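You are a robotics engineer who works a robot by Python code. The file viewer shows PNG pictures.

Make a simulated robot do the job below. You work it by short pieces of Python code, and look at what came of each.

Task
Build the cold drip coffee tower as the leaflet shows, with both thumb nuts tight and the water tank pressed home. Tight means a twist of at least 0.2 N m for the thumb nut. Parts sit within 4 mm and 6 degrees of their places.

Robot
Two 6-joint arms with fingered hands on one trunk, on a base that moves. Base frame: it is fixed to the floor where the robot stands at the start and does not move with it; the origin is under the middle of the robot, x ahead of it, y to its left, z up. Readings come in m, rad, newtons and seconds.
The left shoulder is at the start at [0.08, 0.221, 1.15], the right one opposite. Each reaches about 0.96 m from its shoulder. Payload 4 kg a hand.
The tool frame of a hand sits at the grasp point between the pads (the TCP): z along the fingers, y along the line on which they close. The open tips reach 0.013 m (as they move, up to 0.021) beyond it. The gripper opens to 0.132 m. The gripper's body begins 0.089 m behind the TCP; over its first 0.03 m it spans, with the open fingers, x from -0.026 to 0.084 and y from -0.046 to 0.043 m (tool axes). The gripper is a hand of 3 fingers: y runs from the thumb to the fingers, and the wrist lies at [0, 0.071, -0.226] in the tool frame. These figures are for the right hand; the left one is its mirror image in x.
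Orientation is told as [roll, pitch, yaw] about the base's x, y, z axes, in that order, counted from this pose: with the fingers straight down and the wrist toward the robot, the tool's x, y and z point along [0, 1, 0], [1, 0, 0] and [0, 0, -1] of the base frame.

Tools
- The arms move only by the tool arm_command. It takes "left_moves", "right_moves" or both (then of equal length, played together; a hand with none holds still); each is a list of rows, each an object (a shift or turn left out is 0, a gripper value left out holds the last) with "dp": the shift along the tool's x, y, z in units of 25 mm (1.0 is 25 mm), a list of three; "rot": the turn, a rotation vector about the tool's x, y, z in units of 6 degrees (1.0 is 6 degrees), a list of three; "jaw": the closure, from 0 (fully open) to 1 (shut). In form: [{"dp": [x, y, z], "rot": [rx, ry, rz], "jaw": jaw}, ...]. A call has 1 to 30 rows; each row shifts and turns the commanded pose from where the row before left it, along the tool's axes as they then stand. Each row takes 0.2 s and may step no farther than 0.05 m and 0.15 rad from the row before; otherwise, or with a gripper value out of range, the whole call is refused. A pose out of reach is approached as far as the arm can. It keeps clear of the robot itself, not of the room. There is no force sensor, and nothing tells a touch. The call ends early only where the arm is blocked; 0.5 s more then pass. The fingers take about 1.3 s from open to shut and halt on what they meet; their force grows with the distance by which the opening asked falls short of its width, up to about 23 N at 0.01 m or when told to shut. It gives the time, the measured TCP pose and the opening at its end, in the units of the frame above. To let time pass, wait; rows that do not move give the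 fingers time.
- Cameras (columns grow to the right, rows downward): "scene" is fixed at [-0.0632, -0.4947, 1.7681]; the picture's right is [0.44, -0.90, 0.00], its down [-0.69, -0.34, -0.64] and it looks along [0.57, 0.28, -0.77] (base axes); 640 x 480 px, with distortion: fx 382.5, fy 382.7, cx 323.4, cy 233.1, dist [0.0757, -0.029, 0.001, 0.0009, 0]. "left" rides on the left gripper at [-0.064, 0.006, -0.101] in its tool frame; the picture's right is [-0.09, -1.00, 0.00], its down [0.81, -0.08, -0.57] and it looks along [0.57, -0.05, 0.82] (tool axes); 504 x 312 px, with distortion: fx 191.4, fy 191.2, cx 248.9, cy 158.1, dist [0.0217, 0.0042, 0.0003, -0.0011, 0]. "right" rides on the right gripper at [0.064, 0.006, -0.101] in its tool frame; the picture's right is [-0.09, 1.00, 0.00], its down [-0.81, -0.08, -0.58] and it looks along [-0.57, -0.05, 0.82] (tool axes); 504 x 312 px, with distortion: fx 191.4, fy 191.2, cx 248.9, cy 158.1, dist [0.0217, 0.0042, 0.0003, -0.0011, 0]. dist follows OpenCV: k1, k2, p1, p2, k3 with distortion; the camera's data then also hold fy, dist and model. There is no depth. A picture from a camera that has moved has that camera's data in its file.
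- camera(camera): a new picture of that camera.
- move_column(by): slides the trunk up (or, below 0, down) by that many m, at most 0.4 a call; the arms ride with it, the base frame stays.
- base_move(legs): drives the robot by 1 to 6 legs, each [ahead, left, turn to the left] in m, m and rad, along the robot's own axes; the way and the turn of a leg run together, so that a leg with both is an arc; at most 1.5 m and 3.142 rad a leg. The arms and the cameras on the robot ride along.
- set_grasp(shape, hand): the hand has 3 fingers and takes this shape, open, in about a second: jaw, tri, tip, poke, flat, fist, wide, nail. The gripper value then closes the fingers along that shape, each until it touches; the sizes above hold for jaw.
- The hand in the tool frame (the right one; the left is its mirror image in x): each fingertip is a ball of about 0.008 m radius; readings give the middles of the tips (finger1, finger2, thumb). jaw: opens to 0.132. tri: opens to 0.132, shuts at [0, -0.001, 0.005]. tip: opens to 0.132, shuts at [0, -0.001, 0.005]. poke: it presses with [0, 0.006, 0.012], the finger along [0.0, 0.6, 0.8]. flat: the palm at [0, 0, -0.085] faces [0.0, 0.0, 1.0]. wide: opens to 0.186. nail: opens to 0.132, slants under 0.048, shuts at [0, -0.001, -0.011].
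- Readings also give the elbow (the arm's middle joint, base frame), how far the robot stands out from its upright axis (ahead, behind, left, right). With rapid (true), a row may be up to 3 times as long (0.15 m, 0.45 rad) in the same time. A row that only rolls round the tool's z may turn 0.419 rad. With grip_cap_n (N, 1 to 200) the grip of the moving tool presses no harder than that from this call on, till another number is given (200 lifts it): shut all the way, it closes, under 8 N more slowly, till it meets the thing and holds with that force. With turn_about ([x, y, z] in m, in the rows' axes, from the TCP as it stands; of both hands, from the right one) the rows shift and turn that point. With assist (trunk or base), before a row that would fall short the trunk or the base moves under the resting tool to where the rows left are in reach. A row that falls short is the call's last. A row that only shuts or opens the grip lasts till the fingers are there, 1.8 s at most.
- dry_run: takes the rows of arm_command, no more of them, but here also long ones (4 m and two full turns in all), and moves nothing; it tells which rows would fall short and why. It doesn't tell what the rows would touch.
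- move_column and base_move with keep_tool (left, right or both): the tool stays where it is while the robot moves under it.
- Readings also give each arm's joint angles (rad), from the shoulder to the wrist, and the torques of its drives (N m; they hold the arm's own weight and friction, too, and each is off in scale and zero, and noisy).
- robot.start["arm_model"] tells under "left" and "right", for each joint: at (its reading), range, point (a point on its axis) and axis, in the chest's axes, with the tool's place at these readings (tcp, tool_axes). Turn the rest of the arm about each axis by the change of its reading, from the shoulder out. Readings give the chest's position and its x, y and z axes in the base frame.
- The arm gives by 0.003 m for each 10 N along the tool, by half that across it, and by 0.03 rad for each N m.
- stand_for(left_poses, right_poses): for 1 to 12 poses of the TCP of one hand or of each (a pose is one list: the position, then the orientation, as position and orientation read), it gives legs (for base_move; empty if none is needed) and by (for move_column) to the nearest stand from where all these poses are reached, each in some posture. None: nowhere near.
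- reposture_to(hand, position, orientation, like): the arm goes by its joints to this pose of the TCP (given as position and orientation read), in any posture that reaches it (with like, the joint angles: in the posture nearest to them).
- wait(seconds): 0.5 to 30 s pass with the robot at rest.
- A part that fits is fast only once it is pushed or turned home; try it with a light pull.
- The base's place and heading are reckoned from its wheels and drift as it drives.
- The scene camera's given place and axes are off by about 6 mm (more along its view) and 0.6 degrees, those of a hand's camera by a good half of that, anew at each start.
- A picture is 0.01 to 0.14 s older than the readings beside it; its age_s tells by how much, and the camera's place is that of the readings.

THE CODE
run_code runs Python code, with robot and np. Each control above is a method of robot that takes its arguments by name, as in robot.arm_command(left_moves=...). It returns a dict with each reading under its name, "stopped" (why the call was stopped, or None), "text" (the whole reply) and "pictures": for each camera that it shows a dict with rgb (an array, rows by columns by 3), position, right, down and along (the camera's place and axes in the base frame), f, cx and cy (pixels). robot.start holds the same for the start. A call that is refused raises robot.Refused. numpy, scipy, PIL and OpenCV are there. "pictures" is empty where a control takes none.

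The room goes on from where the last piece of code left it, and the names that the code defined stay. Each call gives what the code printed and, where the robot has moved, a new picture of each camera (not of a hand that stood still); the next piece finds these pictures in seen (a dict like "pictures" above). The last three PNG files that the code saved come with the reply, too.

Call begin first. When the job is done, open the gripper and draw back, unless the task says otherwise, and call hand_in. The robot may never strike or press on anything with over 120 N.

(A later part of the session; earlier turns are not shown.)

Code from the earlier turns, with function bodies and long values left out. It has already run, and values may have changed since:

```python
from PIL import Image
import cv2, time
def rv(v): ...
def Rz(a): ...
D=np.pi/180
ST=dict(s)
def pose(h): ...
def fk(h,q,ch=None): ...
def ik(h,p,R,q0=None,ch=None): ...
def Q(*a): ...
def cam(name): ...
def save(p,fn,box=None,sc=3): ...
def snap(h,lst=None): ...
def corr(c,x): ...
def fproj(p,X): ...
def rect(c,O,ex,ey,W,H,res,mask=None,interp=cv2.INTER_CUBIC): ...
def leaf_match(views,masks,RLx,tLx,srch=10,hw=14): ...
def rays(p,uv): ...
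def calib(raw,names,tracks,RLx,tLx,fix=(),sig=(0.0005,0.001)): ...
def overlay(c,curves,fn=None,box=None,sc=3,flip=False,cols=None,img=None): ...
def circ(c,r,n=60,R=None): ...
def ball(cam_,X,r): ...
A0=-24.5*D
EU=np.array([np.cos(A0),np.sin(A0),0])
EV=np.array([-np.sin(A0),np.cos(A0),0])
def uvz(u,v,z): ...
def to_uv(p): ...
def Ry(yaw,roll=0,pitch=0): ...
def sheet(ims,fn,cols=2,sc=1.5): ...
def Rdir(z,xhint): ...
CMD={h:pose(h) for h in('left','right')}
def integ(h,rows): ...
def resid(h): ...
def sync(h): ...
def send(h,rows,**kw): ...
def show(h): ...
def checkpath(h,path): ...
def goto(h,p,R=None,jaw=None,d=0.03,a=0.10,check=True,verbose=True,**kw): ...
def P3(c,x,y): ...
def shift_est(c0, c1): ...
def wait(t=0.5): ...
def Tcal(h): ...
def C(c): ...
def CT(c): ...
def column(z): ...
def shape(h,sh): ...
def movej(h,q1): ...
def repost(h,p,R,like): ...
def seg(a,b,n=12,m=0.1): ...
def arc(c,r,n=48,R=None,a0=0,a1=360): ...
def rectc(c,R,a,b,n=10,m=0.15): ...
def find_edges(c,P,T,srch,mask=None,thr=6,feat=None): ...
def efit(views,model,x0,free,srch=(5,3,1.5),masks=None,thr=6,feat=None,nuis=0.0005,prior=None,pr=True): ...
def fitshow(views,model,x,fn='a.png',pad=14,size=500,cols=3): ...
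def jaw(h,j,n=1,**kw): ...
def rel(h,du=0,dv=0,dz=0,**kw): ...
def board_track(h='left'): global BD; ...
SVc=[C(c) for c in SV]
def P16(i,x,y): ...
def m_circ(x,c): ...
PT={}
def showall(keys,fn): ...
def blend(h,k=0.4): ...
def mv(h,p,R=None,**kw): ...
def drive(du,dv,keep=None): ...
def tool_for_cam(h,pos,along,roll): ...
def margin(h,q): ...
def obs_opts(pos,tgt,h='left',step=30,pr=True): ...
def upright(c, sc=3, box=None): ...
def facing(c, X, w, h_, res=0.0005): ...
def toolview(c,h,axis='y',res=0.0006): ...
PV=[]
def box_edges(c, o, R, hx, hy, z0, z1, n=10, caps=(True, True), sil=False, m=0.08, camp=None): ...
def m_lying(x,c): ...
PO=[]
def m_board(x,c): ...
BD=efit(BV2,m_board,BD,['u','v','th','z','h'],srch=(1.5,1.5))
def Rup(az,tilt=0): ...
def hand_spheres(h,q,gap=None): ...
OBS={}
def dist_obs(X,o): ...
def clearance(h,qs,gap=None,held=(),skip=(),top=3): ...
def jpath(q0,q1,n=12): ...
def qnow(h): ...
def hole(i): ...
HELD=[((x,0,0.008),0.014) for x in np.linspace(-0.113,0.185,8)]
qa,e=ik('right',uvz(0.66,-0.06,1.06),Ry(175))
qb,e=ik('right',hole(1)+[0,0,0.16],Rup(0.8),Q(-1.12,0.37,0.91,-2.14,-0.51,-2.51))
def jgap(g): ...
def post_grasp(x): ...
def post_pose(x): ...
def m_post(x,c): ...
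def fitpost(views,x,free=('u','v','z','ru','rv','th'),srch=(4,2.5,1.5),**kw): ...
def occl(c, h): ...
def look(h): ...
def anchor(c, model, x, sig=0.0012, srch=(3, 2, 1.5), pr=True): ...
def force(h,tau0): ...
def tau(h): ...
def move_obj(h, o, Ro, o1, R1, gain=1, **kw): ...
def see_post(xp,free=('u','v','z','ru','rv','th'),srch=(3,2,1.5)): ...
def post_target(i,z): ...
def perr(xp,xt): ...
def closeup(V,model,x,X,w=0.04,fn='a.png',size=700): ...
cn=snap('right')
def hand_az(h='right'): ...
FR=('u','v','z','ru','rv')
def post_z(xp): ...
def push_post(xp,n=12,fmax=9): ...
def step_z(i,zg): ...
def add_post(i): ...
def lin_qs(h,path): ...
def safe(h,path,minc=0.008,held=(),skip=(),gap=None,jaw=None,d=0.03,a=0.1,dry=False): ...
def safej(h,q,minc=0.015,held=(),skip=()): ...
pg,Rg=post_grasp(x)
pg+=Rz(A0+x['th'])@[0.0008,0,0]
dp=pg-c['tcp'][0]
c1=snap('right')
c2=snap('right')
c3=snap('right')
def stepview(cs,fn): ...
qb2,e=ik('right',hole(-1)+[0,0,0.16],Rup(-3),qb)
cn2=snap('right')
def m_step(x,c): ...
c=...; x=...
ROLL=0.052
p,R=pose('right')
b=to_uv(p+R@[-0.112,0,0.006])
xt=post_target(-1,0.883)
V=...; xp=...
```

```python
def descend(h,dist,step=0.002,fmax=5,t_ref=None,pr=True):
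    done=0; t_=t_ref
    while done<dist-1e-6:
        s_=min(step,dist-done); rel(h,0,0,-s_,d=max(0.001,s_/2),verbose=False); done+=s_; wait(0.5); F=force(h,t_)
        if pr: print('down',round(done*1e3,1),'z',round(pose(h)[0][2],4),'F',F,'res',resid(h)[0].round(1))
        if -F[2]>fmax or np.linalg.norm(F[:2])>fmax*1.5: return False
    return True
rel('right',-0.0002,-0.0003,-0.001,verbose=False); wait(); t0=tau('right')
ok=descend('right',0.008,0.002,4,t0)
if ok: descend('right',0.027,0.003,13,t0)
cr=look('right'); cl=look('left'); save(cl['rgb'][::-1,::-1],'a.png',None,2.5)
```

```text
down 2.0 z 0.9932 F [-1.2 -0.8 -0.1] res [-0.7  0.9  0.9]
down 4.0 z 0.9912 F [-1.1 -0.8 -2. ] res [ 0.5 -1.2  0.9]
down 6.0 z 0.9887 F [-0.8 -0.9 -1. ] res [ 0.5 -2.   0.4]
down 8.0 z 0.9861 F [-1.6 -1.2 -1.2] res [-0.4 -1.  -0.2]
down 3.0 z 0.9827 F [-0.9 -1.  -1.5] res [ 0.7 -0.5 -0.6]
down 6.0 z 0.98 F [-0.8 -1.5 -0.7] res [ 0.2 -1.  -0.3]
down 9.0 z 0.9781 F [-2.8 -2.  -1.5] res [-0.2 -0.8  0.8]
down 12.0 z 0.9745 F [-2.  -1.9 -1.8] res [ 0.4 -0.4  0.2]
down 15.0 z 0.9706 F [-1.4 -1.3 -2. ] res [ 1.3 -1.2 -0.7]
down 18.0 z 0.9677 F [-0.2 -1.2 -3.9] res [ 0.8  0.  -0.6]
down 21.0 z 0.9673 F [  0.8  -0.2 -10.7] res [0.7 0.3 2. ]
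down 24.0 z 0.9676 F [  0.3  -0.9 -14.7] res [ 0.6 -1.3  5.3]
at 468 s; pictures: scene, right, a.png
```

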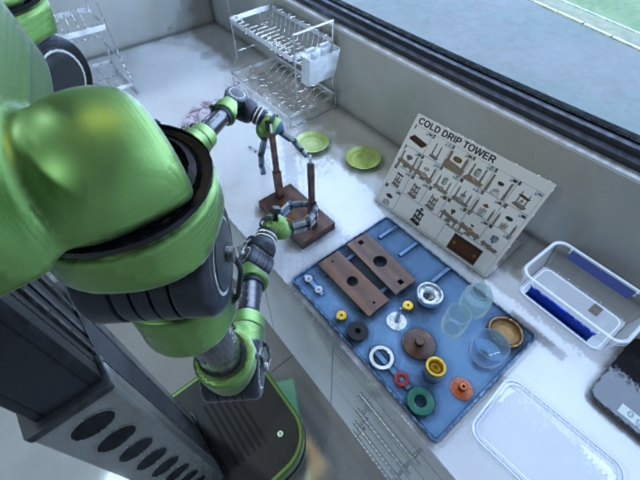

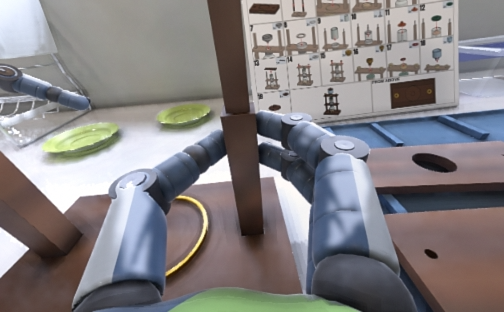

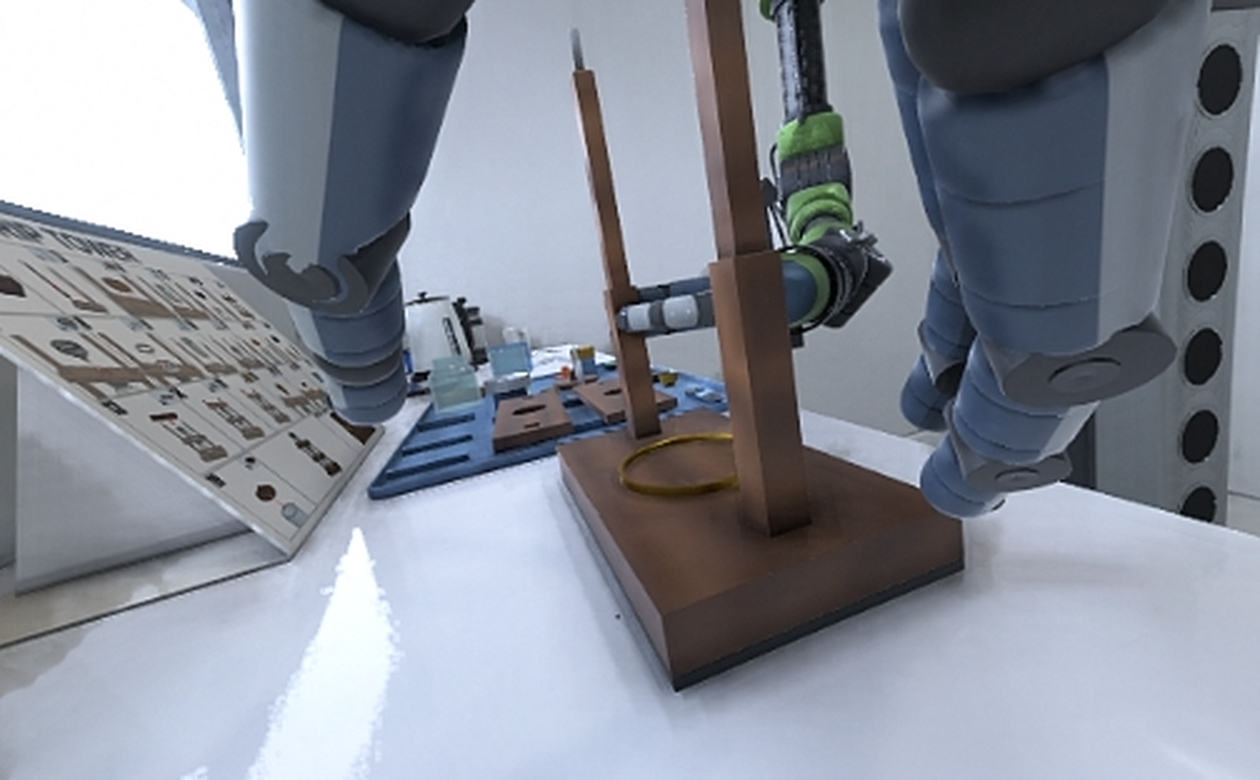

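```python
rel('right',0,0,0.0058,d=0.002); wait(); print(force('right',t0))
jaw('right',jgap(0.05),2); goto('right',CMD['right'][0]-CMD['right'][1][:,2]*0.05,d=0.015); add_post(-1)
safe('right',[(uvz(0.52,0.10,1.0),Rup(-3)),(uvz(0.54,0.0,1.02),Rup(-10))],dry=True)
TC=uvz(BD['u'],BD['v'],0)
for z,g in((0.896,0.09),(0.94,0.075),(0.98,0.06),(1.03,0.075),(1.09,0.06)):
    for yaw in(100,120,135,150,165,180):
        q,e=ik('right',TC+[0,0,z],Ry(yaw),Q(-0.8,0.4,1.2,-0.6,-1.3,-2))
        print(z,yaw,'ok' if e<1e-3 else 'FAIL',round(margin('right',q),2),clearance('right',[q],g,skip=('board','counter'),top=2))
```

```text
r uvz [0.5999 0.1347 0.9683] rpy [ 90.1  -0.6 -92.4] gap 0.0159 q [-0.94 -0.03  1.34 -2.29 -0.39 -2.39] res [ 0.4 -0.1  0.2] [ 0.01 -0.08  0.12]
[-0.4 -1.3 -2.9]
gap 0.0503 [[0.0117, 0.0324, 0.0051], [-0.0121, 0.0325, 0.0053], [-0.0002, -0.0344, 0.0037]]
r uvz [0.5489 0.1352 0.9673] rpy [ 90.   -0.5 -92.4] gap 0.0503 q [-1.07 -0.1   1.41 -2.1  -0.49 -2.57] res [-0.6 -1.8 -0.8] [0.13 0.03 0.06]
[('post-1', 'tip', 0.04), ('postu-1', 'tip', 0.044), ('board', 'tip', 0.08)] margin 0.23
0.896 100 FAIL 0.18 [('postu1', 'wrist', -0.019), ('post-1', 'knuckle', -0.008)]
0.896 120 FAIL 0.18 [('postu1', 'wrist', -0.02), ('post1', 'knuckle', 0.009)]
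0.896 135 ok 0.52 [('postu1', 'wrist', -0.002), ('post1', 'knuckle', 0.021)]
0.896 150 ok 0.63 [('post-1', 'cam', 0.015), ('postu-1', 'cam', 0.016)]
0.896 165 ok 0.75 [('postu-1', 'cam', 0.0), ('post-1', 'cam', 0.0)]
0.896 180 ok 0.86 [('postu-1', 'cam', -0.012), ('post-1', 'cam', -0.01)]
0.94 100 ok 0.18 [('postu1', 'wrist', -0.032), ('post1', 'knuckle', 0.002)]
0.94 120 ok 0.29 [('postu1', 'wrist', -0.013), ('post1', 'knuckle', 0.009)]
0.94 135 ok 0.39 [('postu1', 'wrist', 0.005), ('post1', 'knuckle', 0.022)]
0.94 150 ok 0.51 [('postu-1', 'cam', 0.016), ('postu1', 'wrist', 0.022)]
0.94 165 ok 0.64 [('postu-1', 'cam', 0.0), ('post-1', 'cam', 0.032)]
0.94 180 ok 0.77 [('postu-1', 'cam', -0.012), ('post-1', 'cam', 0.027)]
0.98 100 ok 0.07 [('postu1', 'wrist', -0.006), ('postu-1', 'knuckle', 0.01)]
0.98 120 ok 0.18 [('postu1', 'neck', 0.006), ('post1', 'dip', 0.015)]
0.98 135 ok 0.29 [('postu1', 'neck', 0.015), ('post1', 'dip', 0.025)]
0.98 150 ok 0.42 [('postu-1', 'cam', 0.016), ('postu1', 'neck', 0.026)]
0.98 165 ok 0.55 [('postu-1', 'cam', 0.0), ('postu1', 'neck', 0.036)]
0.98 180 ok 0.67 [('postu-1', 'cam', -0.012), ('postu1', 'neck', 0.042)]
1.03 100 FAIL 0.0 [('postu1', 'knuckle', 0.001), ('postu-1', 'knuckle', 0.02)]
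1.03 120 ok 0.06 [('postu1', 'knuckle', 0.013), ('postu-1', 'knuckle', 0.023)]
1.03 135 ok 0.19 [('postu1', 'knuckle', 0.026), ('postu-1', 'palm', 0.032)]
1.03 150 ok 0.32 [('postu-1', 'cam', 0.016), ('postu1', 'palm', 0.036)]
1.03 165 ok 0.45 [('postu-1', 'cam', 0.0), ('postu1', 'palm', 0.04)]
1.03 180 ok 0.56 [('postu-1', 'cam', -0.012), ('postu1', 'palm', 0.044)]
1.09 100 FAIL 0.0 [('postu1', 'knuckle', -0.013), ('postu-1', 'knuckle', 0.041)]
1.09 120 FAIL 0.0 [('postu1', 'knuckle', 0.007), ('postu-1', 'knuckle', 0.033)]
1.09 135 ok 0.08 [('postu1', 'knuckle', 0.026), ('postu-1', 'knuckle', 0.038)]
1.09 150 ok 0.21 [('postu-1', 'cam', 0.034), ('postu1', 'knuckle', 0.04)]
1.09 165 ok 0.33 [('postu-1', 'cam', 0.023), ('postu1', 'fing', 0.053)]
1.09 180 ok 0.43 [('postu-1', 'cam', 0.017), ('postu1', 'palm', 0.063)]
at 472 s; pictures: scene, right
```

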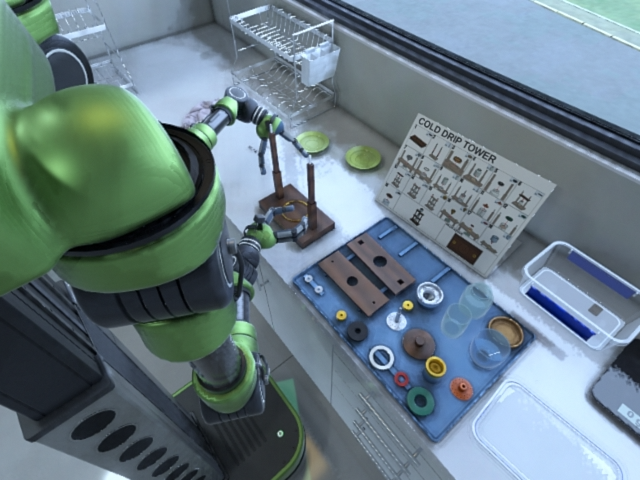

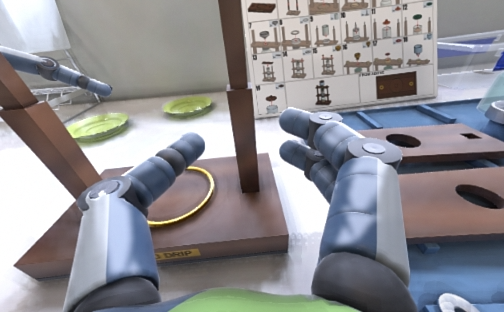

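```python
safe('right',[(uvz(0.52,0.10,1.0),Rup(-3)),(uvz(0.54,0.0,1.02),Rup(-10))])
q,e=ik('right',uvz(0.55,-0.05,1.06),Ry(165),qa); safej('right',q)
safe('right',[(uvz(0.47,0.05,1.0),Ry(148)),(uvz(0.47,0.215,0.96),Ry(148))],jaw=jgap(0.09))
safe('left',[tool_for_cam('left',uvz(0.70,0.52,1.04),uvz(0.55,0.22,1.0)-uvz(0.70,0.52,1.04),-170*D)])
wait(); cl=look('left')
def hs_curves(c,h):
    q=qnow(h); p,R,_=fk(h,q); pr_,Rr=pose(h); return [ball(c,pr_+Rr@(R.T@(X-p)),r)[::2] for X,r,n in hand_spheres(h,q)]
cur=hs_curves(cl,'right'); overlay(cl,cur,'a.png',(120,60,360,312),5,flip=True,cols=[(255,0,0)]*len(cur))
sc1=cam('scene'); cur=hs_curves(sc1,'right');  overlay(sc1,cur,'b.png',(170,110,340,290),6,cols=[(255,0,0)]*len(cur));
```

```text
[('post-1', 'tip', 0.04), ('postu-1', 'tip', 0.044), ('board', 'tip', 0.08)] margin 0.23
r uvz [ 0.5399 -0.0007  1.0177] rpy [ 90.2  -0.3 -99.9] gap 0.0503 q [-0.9  -0.39  1.8  -1.95 -0.41 -2.74] res [-0.1 -0.7 -2.3] [-0.31 -0.13  0.05]
[('postu-1', 'dip', 0.091), ('post-1', 'dip', 0.092), ('counter', 'palm', 0.139)]
r uvz [ 0.5507 -0.052   1.0607] rpy [  0.1   0.2 165.2] gap 0.0504 q [-0.51  0.09  2.16 -0.47 -1.69 -2.57] res [ 0.8 -2.   0.7] [-0.17 -0.19  0.16]
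[('postu-1', 'knuckle', 0.066), ('post-1', 'knuckle', 0.067), ('board', 'tip', 0.077)] margin 0.15
r uvz [0.4728 0.215  0.9593] rpy [  0.1   0.  147.7] gap 0.0884 q [-1.08  0.39  1.43 -0.72 -1.81 -1.68] res [ 2.8  0.  -0.7] [-0.1   0.06 -0.26]
[('post1', 'tip', 0.067), ('postu1', 'tip', 0.071), ('counter', 'tip', 0.084)] margin 0.18
l uvz [0.6417 0.4165 1.0178] rpy [ 47.5  13.9 148.2] gap 0.1317 q [ 0.67  0.68  0.85  1.19 -1.84  2.29] res [-2.5  1.  -1.1] [-0.16  0.1  -0.14]
at 485 s; pictures: scene, right, left, a.png, b.png
```

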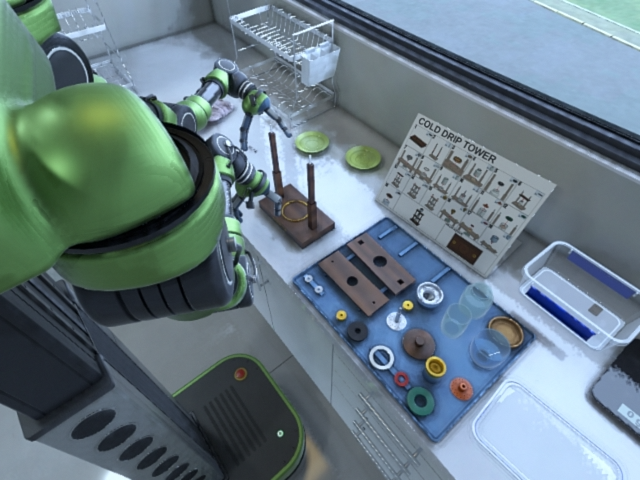

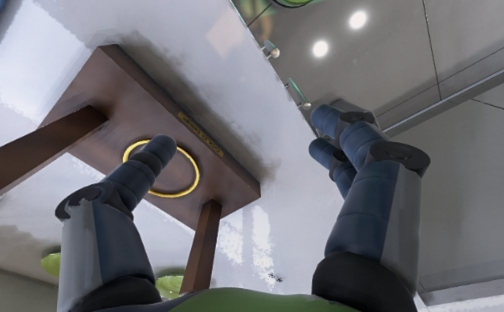

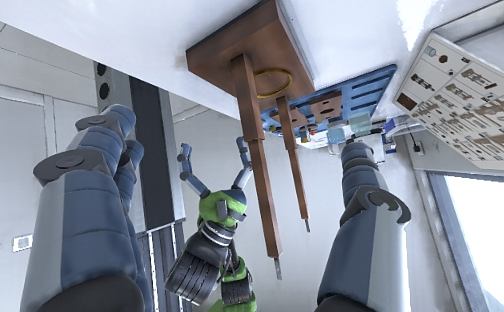

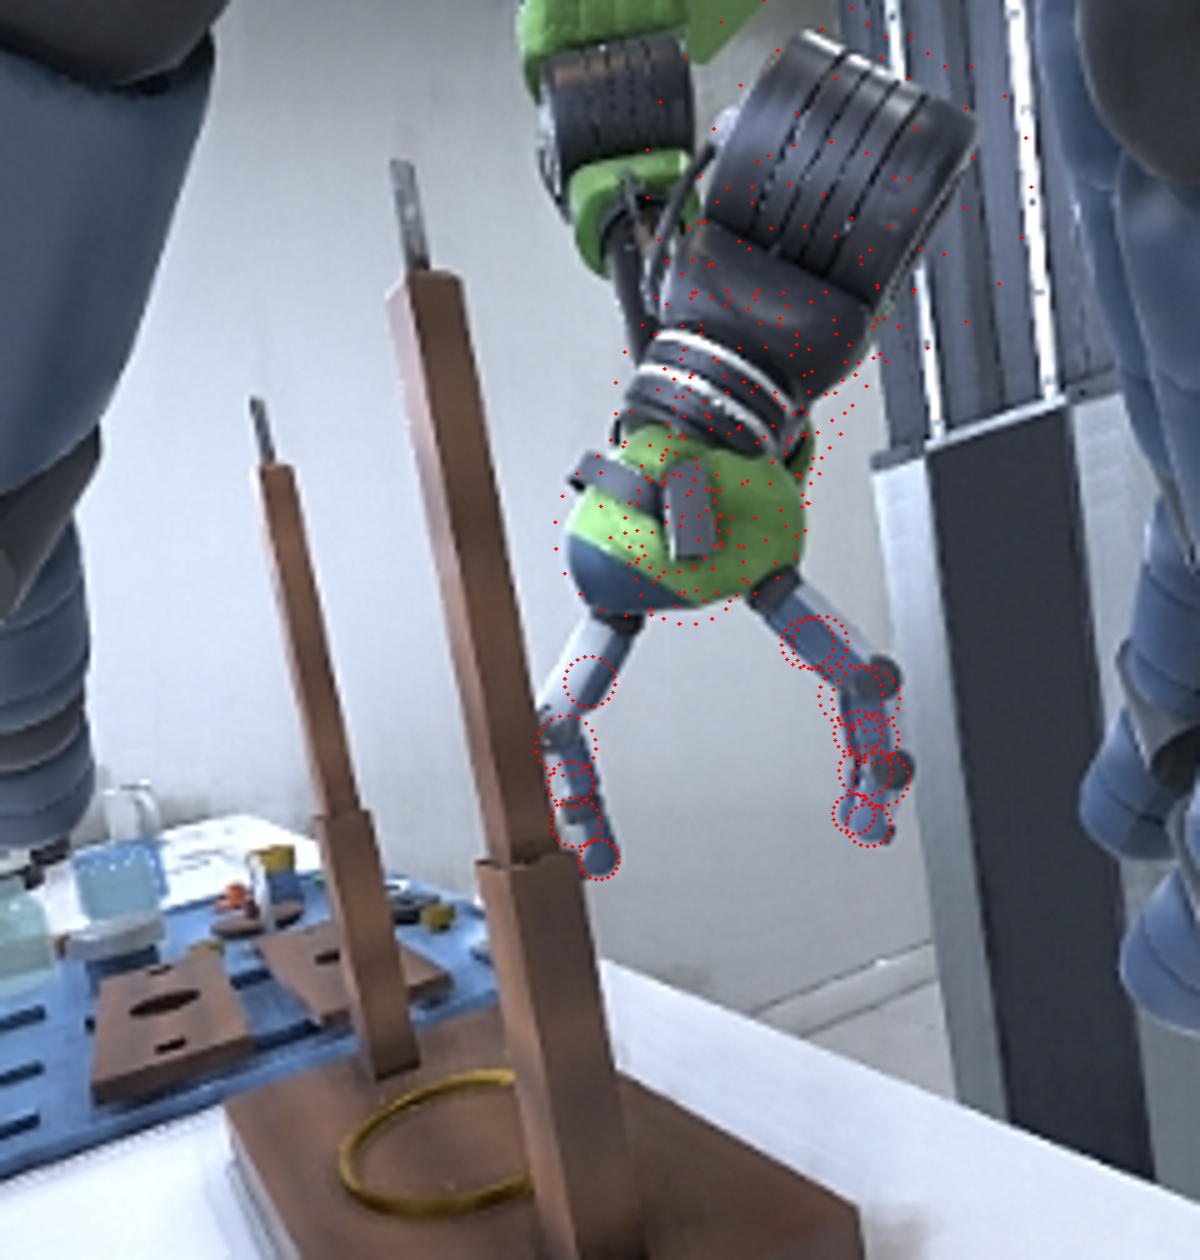

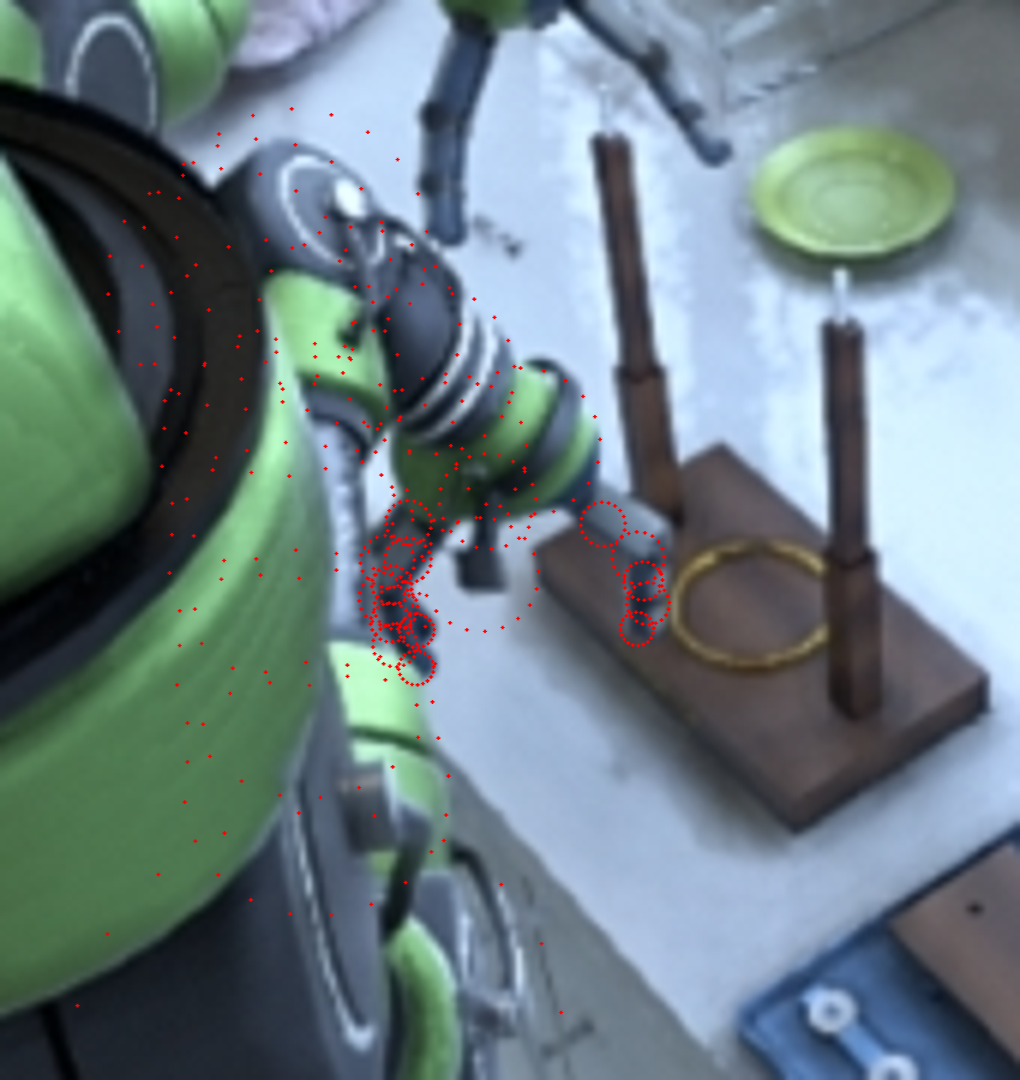

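```python
def hand_spheres(h,q,gap=None):
    p,R,P=fk(h,q); sx=1 if h=='right' else -1; g=(ST[h+'_finger_gap'] if gap is None else gap)/2
    S=[((0,0.016,-0.12),0.031,'palm'),((0,-0.016,-0.12),0.031,'palm'),((0.067*sx,0.006,-0.108),0.021,'cam'),((0.04*sx,0,-0.125),0.018,'cam'),((0,0.018,-0.165),0.034,'neck'),((0,0.042,-0.19),0.04,'neck')]
    ky=0.051+0.21*g
    for x,s_ in((0.012,1),(-0.012,1),(0,-1)):
        tip=np.array([x,s_*(g+0.008),0.005]); kn=np.array([x,s_*ky,-0.045]); bs=np.array([x,s_*0.03,-0.09]); dp=(tip*0.62+kn*0.38)+[0,s_*(0.007 if s_>0 else 0.001),0]
        S+=[(tip,0.008,'tip'),((tip+dp)/2,0.008,'dip'),(dp,0.010,'dip'),((dp+kn)/2,0.009,'fing'),(kn,0.011,'knuckle'),(kn*0.67+bs*0.33,0.01,'fing'),(kn*0.33+bs*0.67,0.01,'fing')]
    out=[(p+R@np.array(c),r,n) for c,r,n in S]
    ax=np.cross(P[5]-P[4],P[6]-P[5]); ax/=np.linalg.norm(ax)+1e-9
    out+=[(P[5]+ax*k,0.047,'wrist') for k in(-0.022,0,0.022)]
    out+=[(P[5]+(P[4]-P[5])*t,0.045,'fore') for t in(0.2,0.4,0.6,0.8,1)]+[(P[3],0.075,'elbow')]
    return out
safe('right',[(TC+[0,0,0.94],Ry(150))],d=0.02); wait()
cr=look('right'); cl=look('left')
BDn=efit([cr],m_board,BD,['u','v','th'],srch=(3,1.5))
V=[anchor(cr,m_board,BD),anchor(cl,m_board,BD)]
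im=rect(V[0],TC+[0,0,0.88]+EU*0.06+EV*0.06,-EV,-EU,800,800,0.00015)[0].copy()
for r_ in(0.035,0.04,0.045): cv2.circle(im,(400,400),int(r_/0.00015),(255,0,0),1)
Image.fromarray(im).save('a.png')
safe('right',[(uvz(0.47,0.215,0.96),Ry(148)),(uvz(0.47,0.03,1.03),Ry(148)),(uvz(0.72,-0.40,1.03),Ry(135))]); wait()
CO=[look('right')]; safe('right',[(uvz(0.767,-0.435,0.98),Ry(135))]); wait(); CO.append(look('right'))
sheet(CO,'b.png',2,1.6)
```

```text
[('postu-1', 'cam', 0.019), ('postu1', 'wrist', 0.022), ('post-1', 'knuckle', 0.029)] margin 0.25
r uvz [0.6019 0.22   0.9396] rpy [ -0.3  -0.3 149.9] gap 0.0884 q [-0.89  0.62  1.01 -0.69 -1.51 -1.72] res [-0.5  0.6 -0.4] [ 0.42  0.15 -0.08]
{'u': 0.6021, 'v': 0.2183, 'th': 0.011} n [41] mad [0.11]
anchor right [ 0.2 -0.4 -0.9]
anchor left [-0.2 -0.9  0.1]
[('post-1', 'knuckle', 0.029), ('postu-1', 'knuckle', 0.032), ('postu1', 'neck', 0.036)] margin 0.1
r uvz [ 0.721  -0.3995  1.0313] rpy [  0.    0.2 135.4] gap 0.0884 q [ 0.28  0.44  1.56 -0.32 -1.38 -2.68] res [1.  0.5 1.3] [-0.12 -0.12  0.42]
[('t_carafe', 'tip', 0.031), ('t_tank', 'tip', 0.037), ('t_chamber', 'tip', 0.052)] margin 0.34
r uvz [ 0.7673 -0.4336  0.9794] rpy [ -0.3   0.1 134.9] gap 0.0884 q [ 0.31  0.56  1.21 -0.32 -1.15 -2.63] res [ 0.3  1.4 -0.6] [ 0.16 -0.24 -0.15]
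at 497 s; pictures: scene, right, a.png, b.png
```

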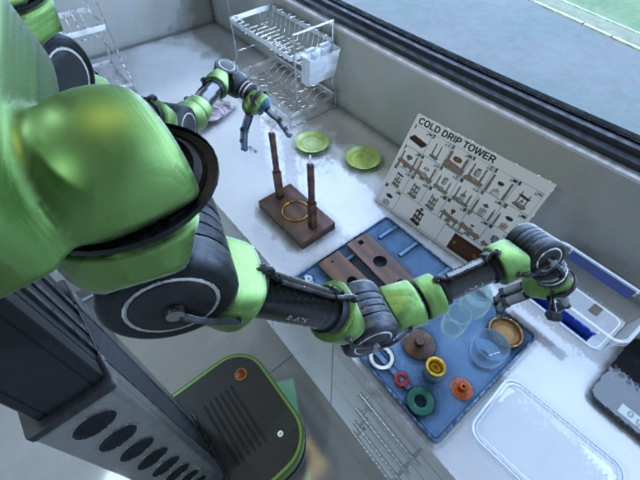

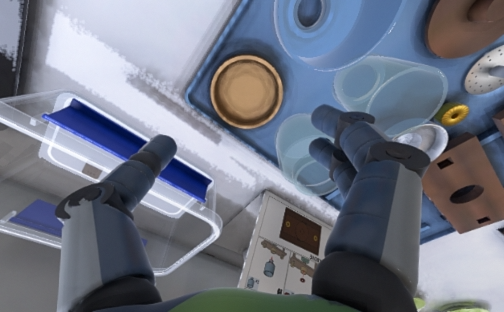

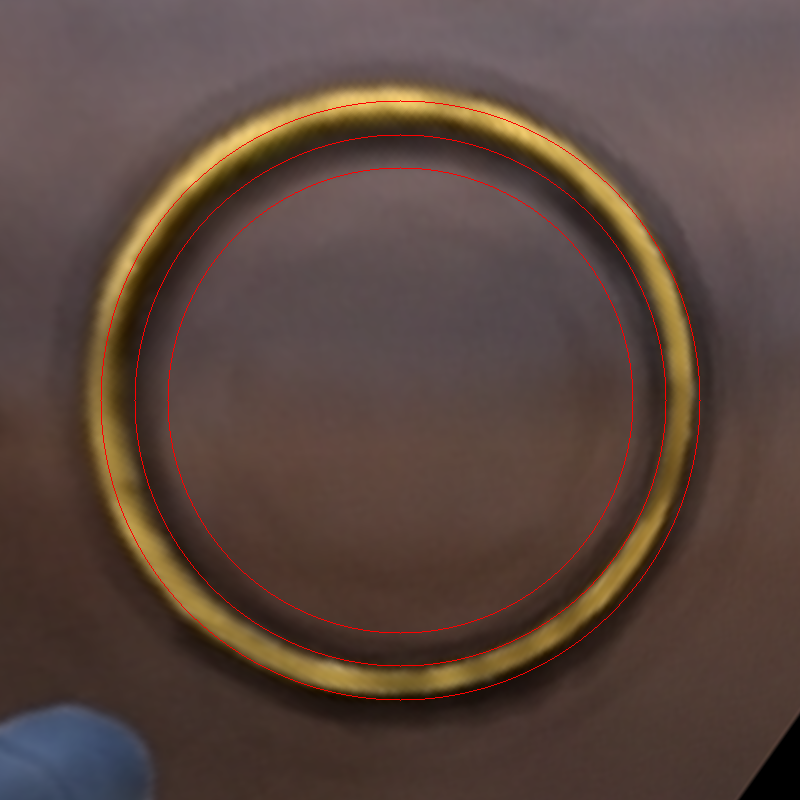

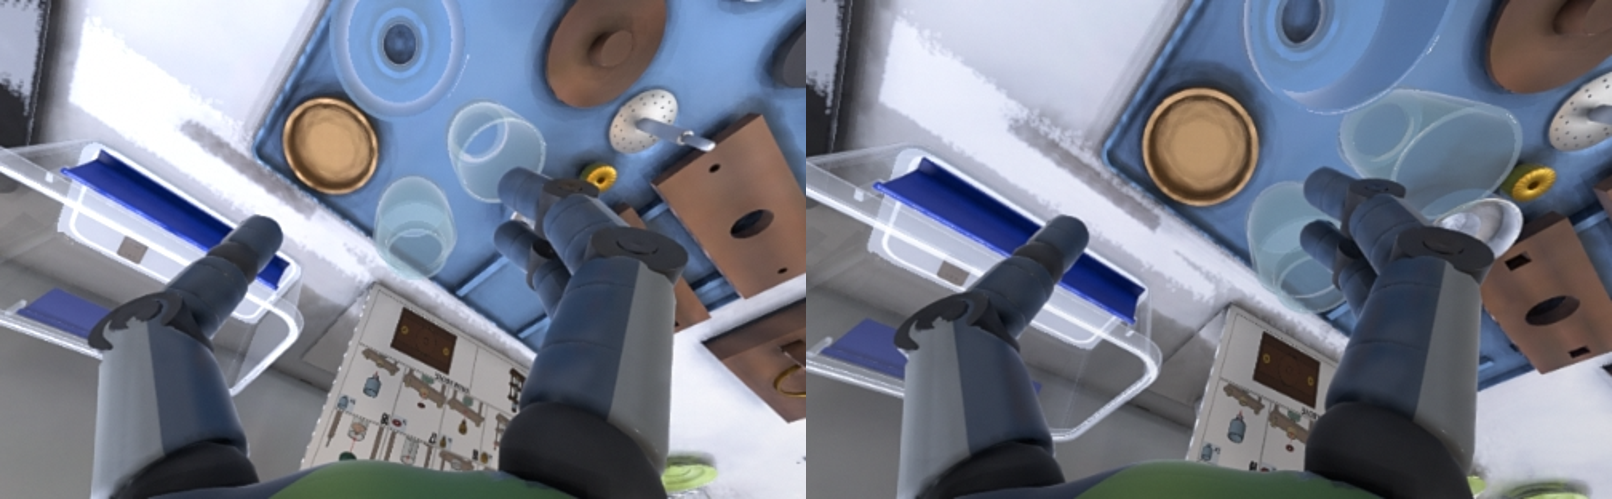

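```python
dd=[]
for k in('filt','lid','funnel'):
    x=efit(CO+PV[3:] if k=='funnel' else CO,m_circ,{a:PT[k][a] for a in 'uvzr'},['u','v'],srch=(5,3,1.5)); dd.append([x['u']-PT[k]['u'],x['v']-PT[k]['v']])
print(np.array(dd)*1e3); dm=np.mean(dd[:2],0)
for c in SVc: c['position']=c['position']+uvz(dm[0],dm[1],0)
for k in PT: PT[k]['u']+=dm[0]; PT[k]['v']+=dm[1]
def ortho(views,x,w=0.05,fn='a.png',rs=(),size=500,cols=3):
    ims=[]; res=2*w/size
    for c in views:
        im=rect(c,uvz(x['u']+w,x['v']+w,x['z']),-EV,-EU,size,size,res)[0].copy()
        for r_ in rs:
            for t in np.linspace(0,2*np.pi,60,endpoint=False): cv2.circle(im,(int(round(size/2+r_/res*np.cos(t))),int(round(size/2+r_/res*np.sin(t)))),1,(255,0,0),-1)
        ims.append(im)
    sheet(ims,fn,min(cols,len(ims)),1)
Vc=CO+[SVc[3],SVc[6],SVc[4],SVc[0]]
x=dict(u=PT['coaster']['u'],v=PT['coaster']['v'],z=0.870,r=0.04)
x=efit(Vc[:5],m_circ,x,['u','v','z','r'],srch=(3,2,1.5)); ortho(Vc,x,0.055,rs=(0.035,0.04))
```

```text
{'u': 0.5833, 'v': -0.2392} n [45, 27] mad [0.12, 0.13]
{'u': 0.5792, 'v': -0.3168} n [33, 20] mad [0.1, 0.12]
{'u': 0.6891, 'v': -0.2507} n [0, 19, 27] mad [None, 0.12, 0.08]
[[-0.4665  2.446 ]
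 [ 0.21    2.7218]
 [ 0.3862  1.7805]]
{'u': 0.7675, 'v': -0.4307, 'z': 0.8682, 'r': 0.0404} n [48, 48, 48, 40, 28] mad [0.01, 0.03, 0.12, 0.11, 0.11]
at 497 s; pictures: a.png
```

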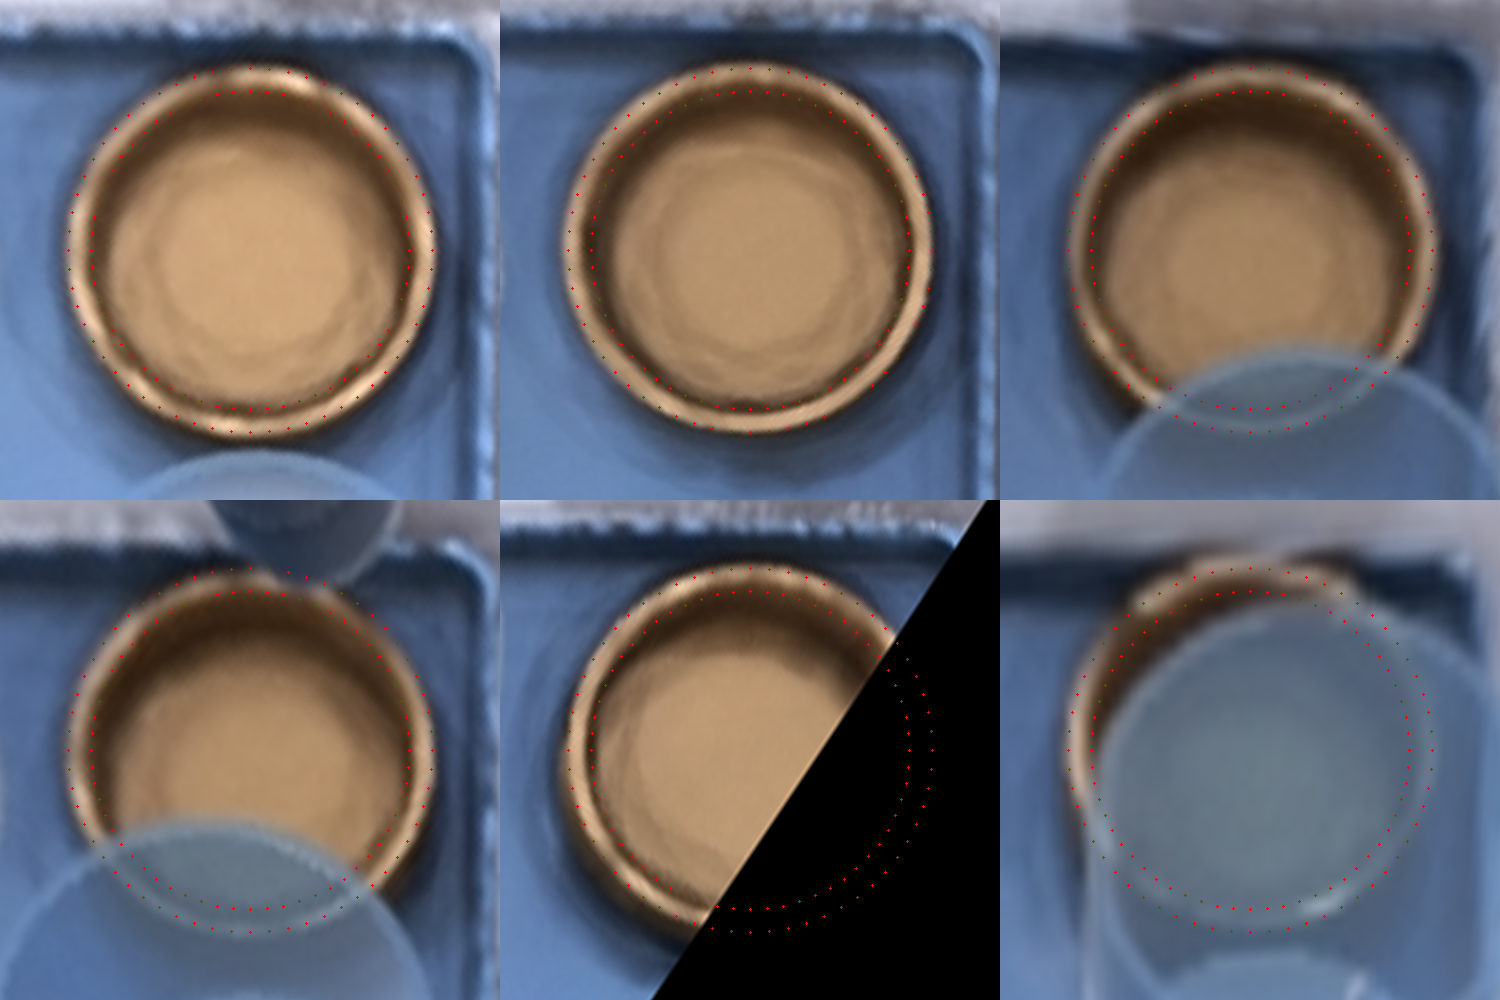

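```python
def dist_obs(X,o):
    if isinstance(o[0],str):
        if o[0]=='cyl':
            _,c,r,z0,z1=o; d=np.array([np.linalg.norm((X-c)[:2])-r,max(z0-X[2],X[2]-z1)]); return np.linalg.norm(np.maximum(d,0))+min(d.max(),0)
        d=np.abs(o[2].T@(X-o[1]))-o[3]; return np.linalg.norm(np.maximum(d,0))+min(d.max(),0)
    a,b,r=o; t=np.clip((X-a)@(b-a)/((b-a)@(b-a)),0,1); return np.linalg.norm(X-a-t*(b-a))-r
PT['coaster'].update(u=x['u'],v=x['v'],z=0.869,r=0.040)
for k in PT:
    r_={'carafe':0.034,'tank':0.039}.get(k,PT[k]['r']); OBS['t_'+k]=('cyl',uvz(PT[k]['u'],PT[k]['v'],0),r_,0.85,PT[k]['z'])
OBS['t_stem']=('cyl',uvz(PT['filt']['u'],PT['filt']['v'],0),0.005,0.85,0.926); OBS['t_knob']=('cyl',uvz(PT['lid']['u'],PT['lid']['v'],0),0.009,0.85,0.881); OBS['t_hub']=('cyl',uvz(PT['orange']['u'],PT['orange']['v'],0),0.008,0.85,0.874)
def PP(k,z): return uvz(PT[k]['u'],PT[k]['v'],z)
def yaw_scan(k,z,gap,yaws,skip=()):
    for yaw in yaws:
        q,e=ik('right',PP(k,z),Ry(yaw),Q(0,0.4,1.2,-0.5,-1.2,-2.3)); qs=[q]+[ik('right',PP(k,z+dz),Ry(yaw),q)[0] for dz in(0.02,0.04,0.06,0.08)]
        print(yaw,'ok' if e<1e-3 else 'FAIL',round(margin('right',q),2),clearance('right',qs,gap,skip=('counter','t_'+k)+tuple(skip)))
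yaw_scan('coaster',0.870,0.087,(125,130,135,140))
```

```text
125 ok 0.72 [('t_carafe', 'knuckle', -0.002), ('t_tank', 'knuckle', 0.022), ('t_chamber', 'dip', 0.029)]
130 ok 0.66 [('t_carafe', 'knuckle', 0.002), ('t_tank', 'knuckle', 0.017), ('t_chamber', 'dip', 0.029)]
135 ok 0.54 [('t_carafe', 'knuckle', 0.007), ('t_tank', 'knuckle', 0.011), ('t_chamber', 'dip', 0.031)]
140 ok 0.41 [('t_tank', 'knuckle', 0.006), ('t_carafe', 'knuckle', 0.013), ('t_chamber', 'dip', 0.029)]
at 497 s; pictures: none, as the robot has not moved
```

```python
def m_tcirc(x,c):
    R=rv([x.get('a',0),x.get('b',0),0]); return [arc(np.array([x['x'],x['y'],x['z']]),x['r'],64,R)]
def yoff(r): return ((r+0.008)-np.sqrt((r+0.008)**2-0.012**2))/2   # where a round thing centres, along tool y
def hover(k,zt,gap,yaw,up=0.03,rg=None,model=None,srch=(5,3,1.5),via=None,skip=(),minc=0.003):
    R=Ry(yaw); rg=rg or PT[k]['r']; p=PP(k,zt+up)-R[:,1]*yoff(rg)
    safe('right',(via or [])+[(p+[0,0,0.04],R)],jaw=jgap(gap),skip=('t_'+k,)+tuple(skip),minc=minc,gap=gap); jaw('right',jgap(gap),1)
    safe('right',[(p,R)],d=0.015,skip=('t_'+k,'counter')+tuple(skip),minc=minc); wait(0.6)
    c=look('right'); x=efit([c],model or m_circ,{a:PT[k][a] for a in 'uvzr'},['u','v'],srch=srch,thr=4)
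    d=uvz(x['u'],x['v'],zt)-R[:,1]*yoff(rg)-c['tcp'][0]; print('to go',to_uv(d)*1e3,'vs table',np.round([(x[a]-PT[k][a])*1e3 for a in 'uv'],1))
    fitshow([c],model or m_circ,x,'a.png',pad=30,size=600); return d
def grab(d,cap,lift=0.03,close=1.0):
    goto('right',CMD['right'][0]+[d[0],d[1],0],verbose=False); goto('right',CMD['right'][0]+[0,0,d[2]],d=0.006); wait(0.5); c1=look('right')
    jaw('right',close,4,grip_cap_n=cap); wait(0.5); c2=look('right'); rel('right',0,0,lift,d=0.007); wait(0.5); c3=look('right'); print(ST['right_fingertips'])
    sheet([c['rgb'][40:260,130:380] for c in(c1,c2,c3)],'b.png',3,2.1); return c1,c2,c3
def inhand(c,x,free=('x','y','z','a','b'),srch=(4,2,1.5),model=m_tcirc,prior=None):
    ct=CT(c); x=efit([ct],model,x,list(free),srch=srch,thr=4,prior=prior); fitshow([ct],model,x,'c.png',pad=20,size=600); return x
d=hover('coaster',0.870,0.088,137,up=0.03)
cs=grab(d,10,0.03)
ih=inhand(cs[2],dict(x=0,y=0.0007,z=0.001,a=0,b=0,r=0.0404))
```

```text
[('t_carafe', 'dip', 0.013), ('t_tank', 'tip', 0.015), ('t_chamber', 'dip', 0.034)] margin 0.38
r uvz [ 0.7676 -0.4304  0.9391] rpy [ -0.1  -0.2 136.9] gap 0.0871 q [ 0.31  0.56  1.1  -0.32 -1.04 -2.62] res [-0.4  0.8 -0.9] [ 0.2   0.05 -0.09]
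gap 0.0871 [[0.0118, 0.0519, 0.0046], [-0.0118, 0.0523, 0.005], [0.0001, -0.0527, 0.0043]]
[('t_carafe', 'knuckle', 0.01), ('t_tank', 'dip', 0.01), ('t_chamber', 'dip', 0.031)] margin 0.41
r uvz [ 0.7691 -0.4299  0.9009] rpy [ -0.1  -0.2 136.9] gap 0.0871 q [ 0.31  0.57  0.97 -0.35 -0.92 -2.57] res [1.1 1.4 0.9] [ 0.2   0.05 -0.09]
{'u': 0.769, 'v': -0.4303} n [42] mad [0.82]
to go [  0.4535  -1.2587 -31.3029] vs table [1.5 0.4]
r uvz [ 0.7695 -0.4334  0.8679] rpy [ -0.1  -0.2 136.9] gap 0.0871 q [ 0.31  0.61  0.82 -0.38 -0.81 -2.52] res [ 0.6 -1.5 -1.2] [ 0.12  0.03 -0.05]
gap 0.0724 [[0.012, 0.0461, 0.005], [-0.0117, 0.0457, 0.0046], [0.0001, -0.0444, 0.0038]]
r uvz [ 0.7689 -0.4318  0.8987] rpy [ -0.1  -0.2 136.9] gap 0.0724 q [ 0.31  0.58  0.96 -0.35 -0.91 -2.57] res [-0.   0.1 -0.4] [ 0.12  0.03 -0.05]
[[0.012, 0.0461, 0.005], [-0.0117, 0.0457, 0.0046], [0.0001, -0.0444, 0.0038]]
{'x': -0.0002, 'y': 0.002, 'z': -0.0003, 'a': 0.0056, 'b': 0.0097} n [45] mad [0.1]
at 507 s; pictures: scene, right, a.png, b.png, c.png
```

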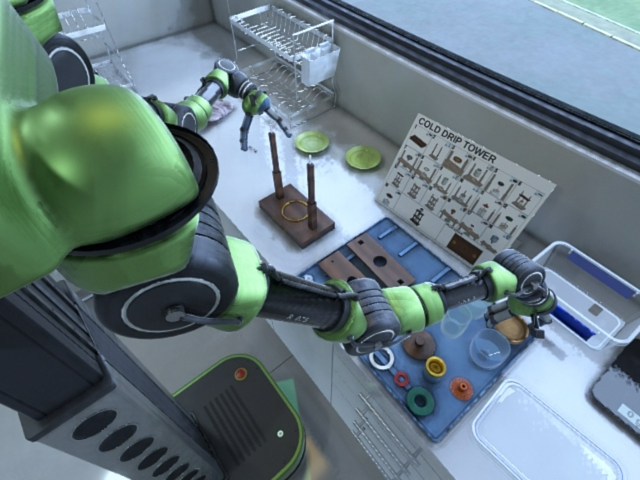

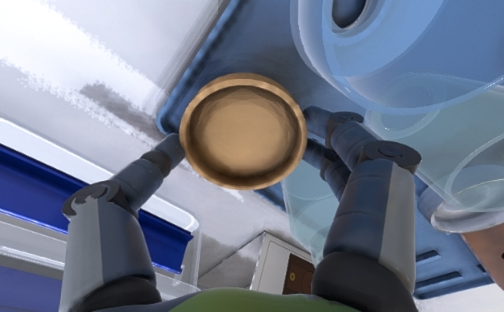

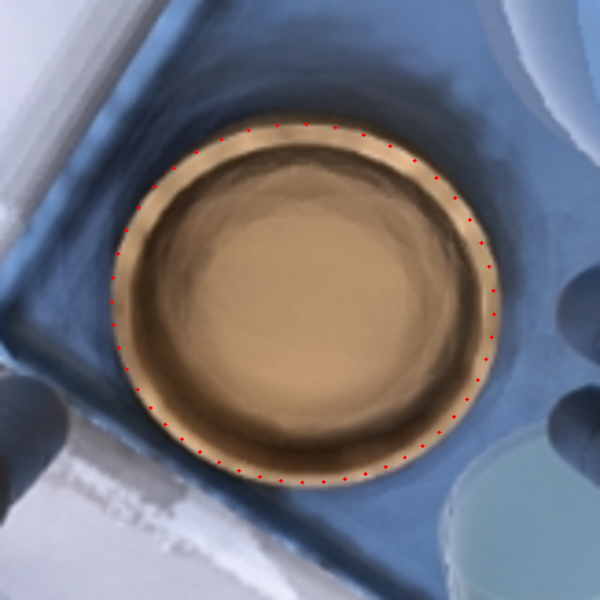

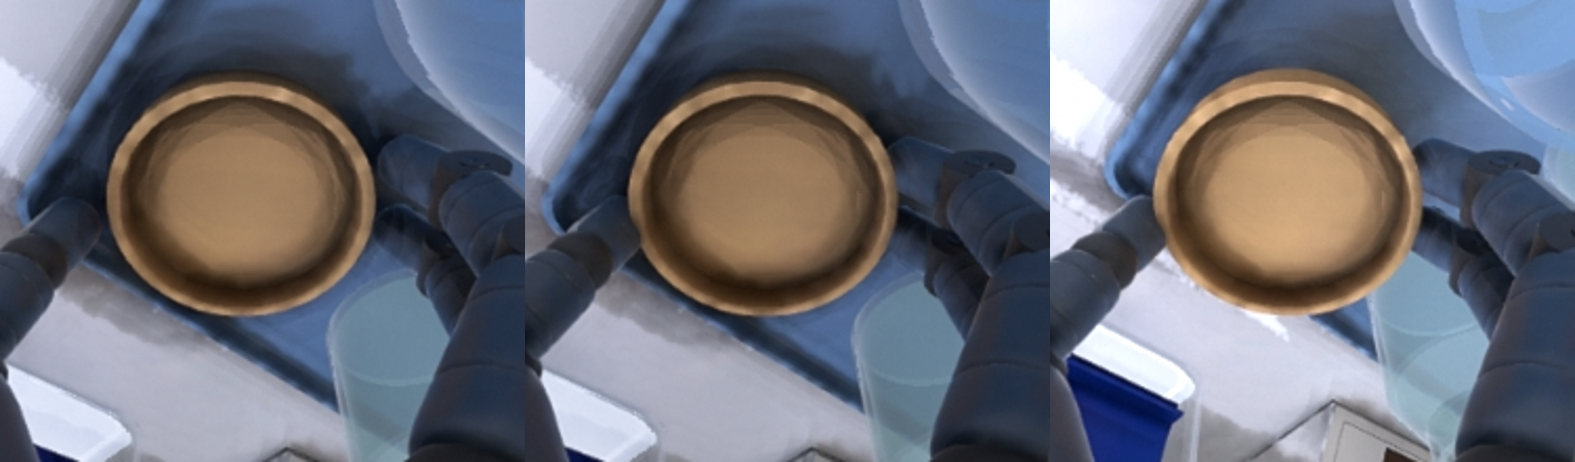

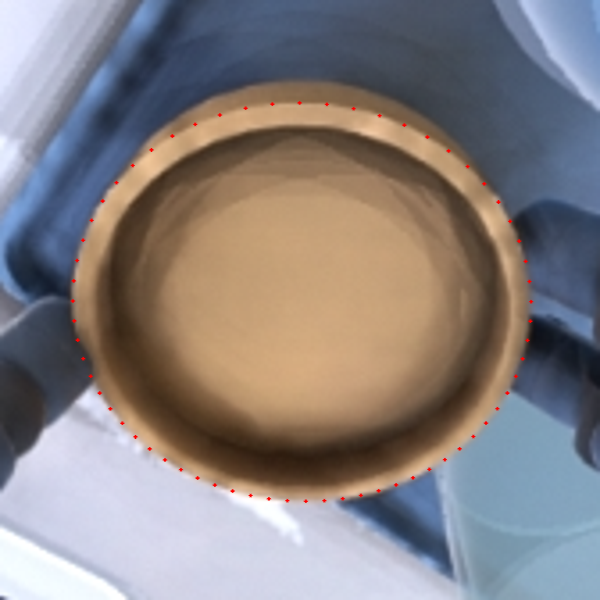

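```python
def m_base(x,c):
    R=Rz(A0+x['th']); o=uvz(x['u'],x['v'],x['z']); L=rectc(o,R,x['W'],x['L'],20,0.06)
    for s_ in(-1,1): L+=box_edges(c,o+R@[0,s_*0.085,0],R,0.01,0.01,0,0.035,6,caps=(True,False))
    return L
def anchored(h,model=None,x=None,**kw):
    c=look(h); a=anchor(c,model or m_base,x or BD,**kw); o=a['position']-c['position']; a['tcp']=(c['tcp'][0]+o,c['tcp'][1]); return a
def held_circ(r,z,n=8,rad=0.005): return [((r*np.cos(t),r*np.sin(t),z),rad) for t in np.linspace(0,2*np.pi,n,endpoint=False)]
def align(pt,target,model=None,x=None,tol=0.0004,n=4,h='right'):
    for i in range(n):
        wait(0.6); a=anchored(h,model,x); p,R=a['tcp']; e=target-(p+R@pt); print('err',np.round(to_uv(e)*1e3,2))
        if np.linalg.norm(e[:2])<tol and abs(e[2])<0.001: break
        goto(h,CMD[h][0]+e*(1 if i==0 else 0.8),d=0.005,verbose=False)
    return a
HC=held_circ(0.036,0.010)
del OBS['t_coaster']
p=CMD['right'][0]
safe('right',[(np.r_[p[:2],1.0],Ry(137))],held=HC,d=0.015,minc=0.003)
safe('right',[(uvz(0.47,0.03,1.0),Ry(150)),(uvz(0.47,0.215,0.93),Ry(150)),(TC+[0,0,0.925],Ry(150))],held=HC,d=0.025)
ih=inhand(look('right'),ih)
pt=np.array([ih['x'],ih['y'],ih['z']+0.015])
a=align(pt,TC+[0,0,0.888])
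cl=anchored('left')
overlay(a,[np.vstack([l[0] for l in m_base(BD,a)]),circ(TC+[0,0,0.8835],0.045)],'a.png',sc=3); closeup([cl],lambda x,c:[arc(TC+[0,0,0.903],0.0404),arc(TC+[0,0,0.888],0.0404)],None,TC+[0,0,0.89],0.06,'b.png',900)
```

```text
[('t_carafe', 'dip', 0.011), ('t_tank', 'dip', 0.012), ('t_chamber', 'dip', 0.037)] margin 0.33
r uvz [ 0.7682 -0.4325  0.9995] rpy [ -0.1  -0.2 136.9] gap 0.0724 q [ 0.31  0.57  1.26 -0.3  -1.2  -2.68] res [-0.7 -0.5 -0.5] [ 0.2   0.05 -0.09]
[('postu-1', 'cam', 0.019), ('postu1', 'wrist', 0.02), ('post-1', 'knuckle', 0.029)] margin 0.18
r uvz [0.6    0.2186 0.9252] rpy [  0.2  -0.3 150. ] gap 0.0723 q [-0.89  0.63  0.95 -0.69 -1.48 -1.69] res [-2.4 -0.8  0.2] [-0.01  0.33 -0.02]
{'x': -0.0005, 'y': 0.002, 'z': -0.0001, 'a': 0.0093, 'b': 0.0054} n [45] mad [0.09]
anchor right [-0.5 -1.2 -1.1]
err [  3.07  -2.21 -23.4 ]
anchor right [-0.3 -0.6 -0.5]
err [-0.67  0.74  1.75]
anchor right [ 0.2 -0.  -0.4]
err [ 0.23  0.48 -0.12]
anchor right [-0.  -0.4 -0.3]
err [-0.28  0.07 -0.13]
anchor left [-0.4 -1.3  0.6]
at 523 s; pictures: scene, right, c.png, a.png, b.png
```

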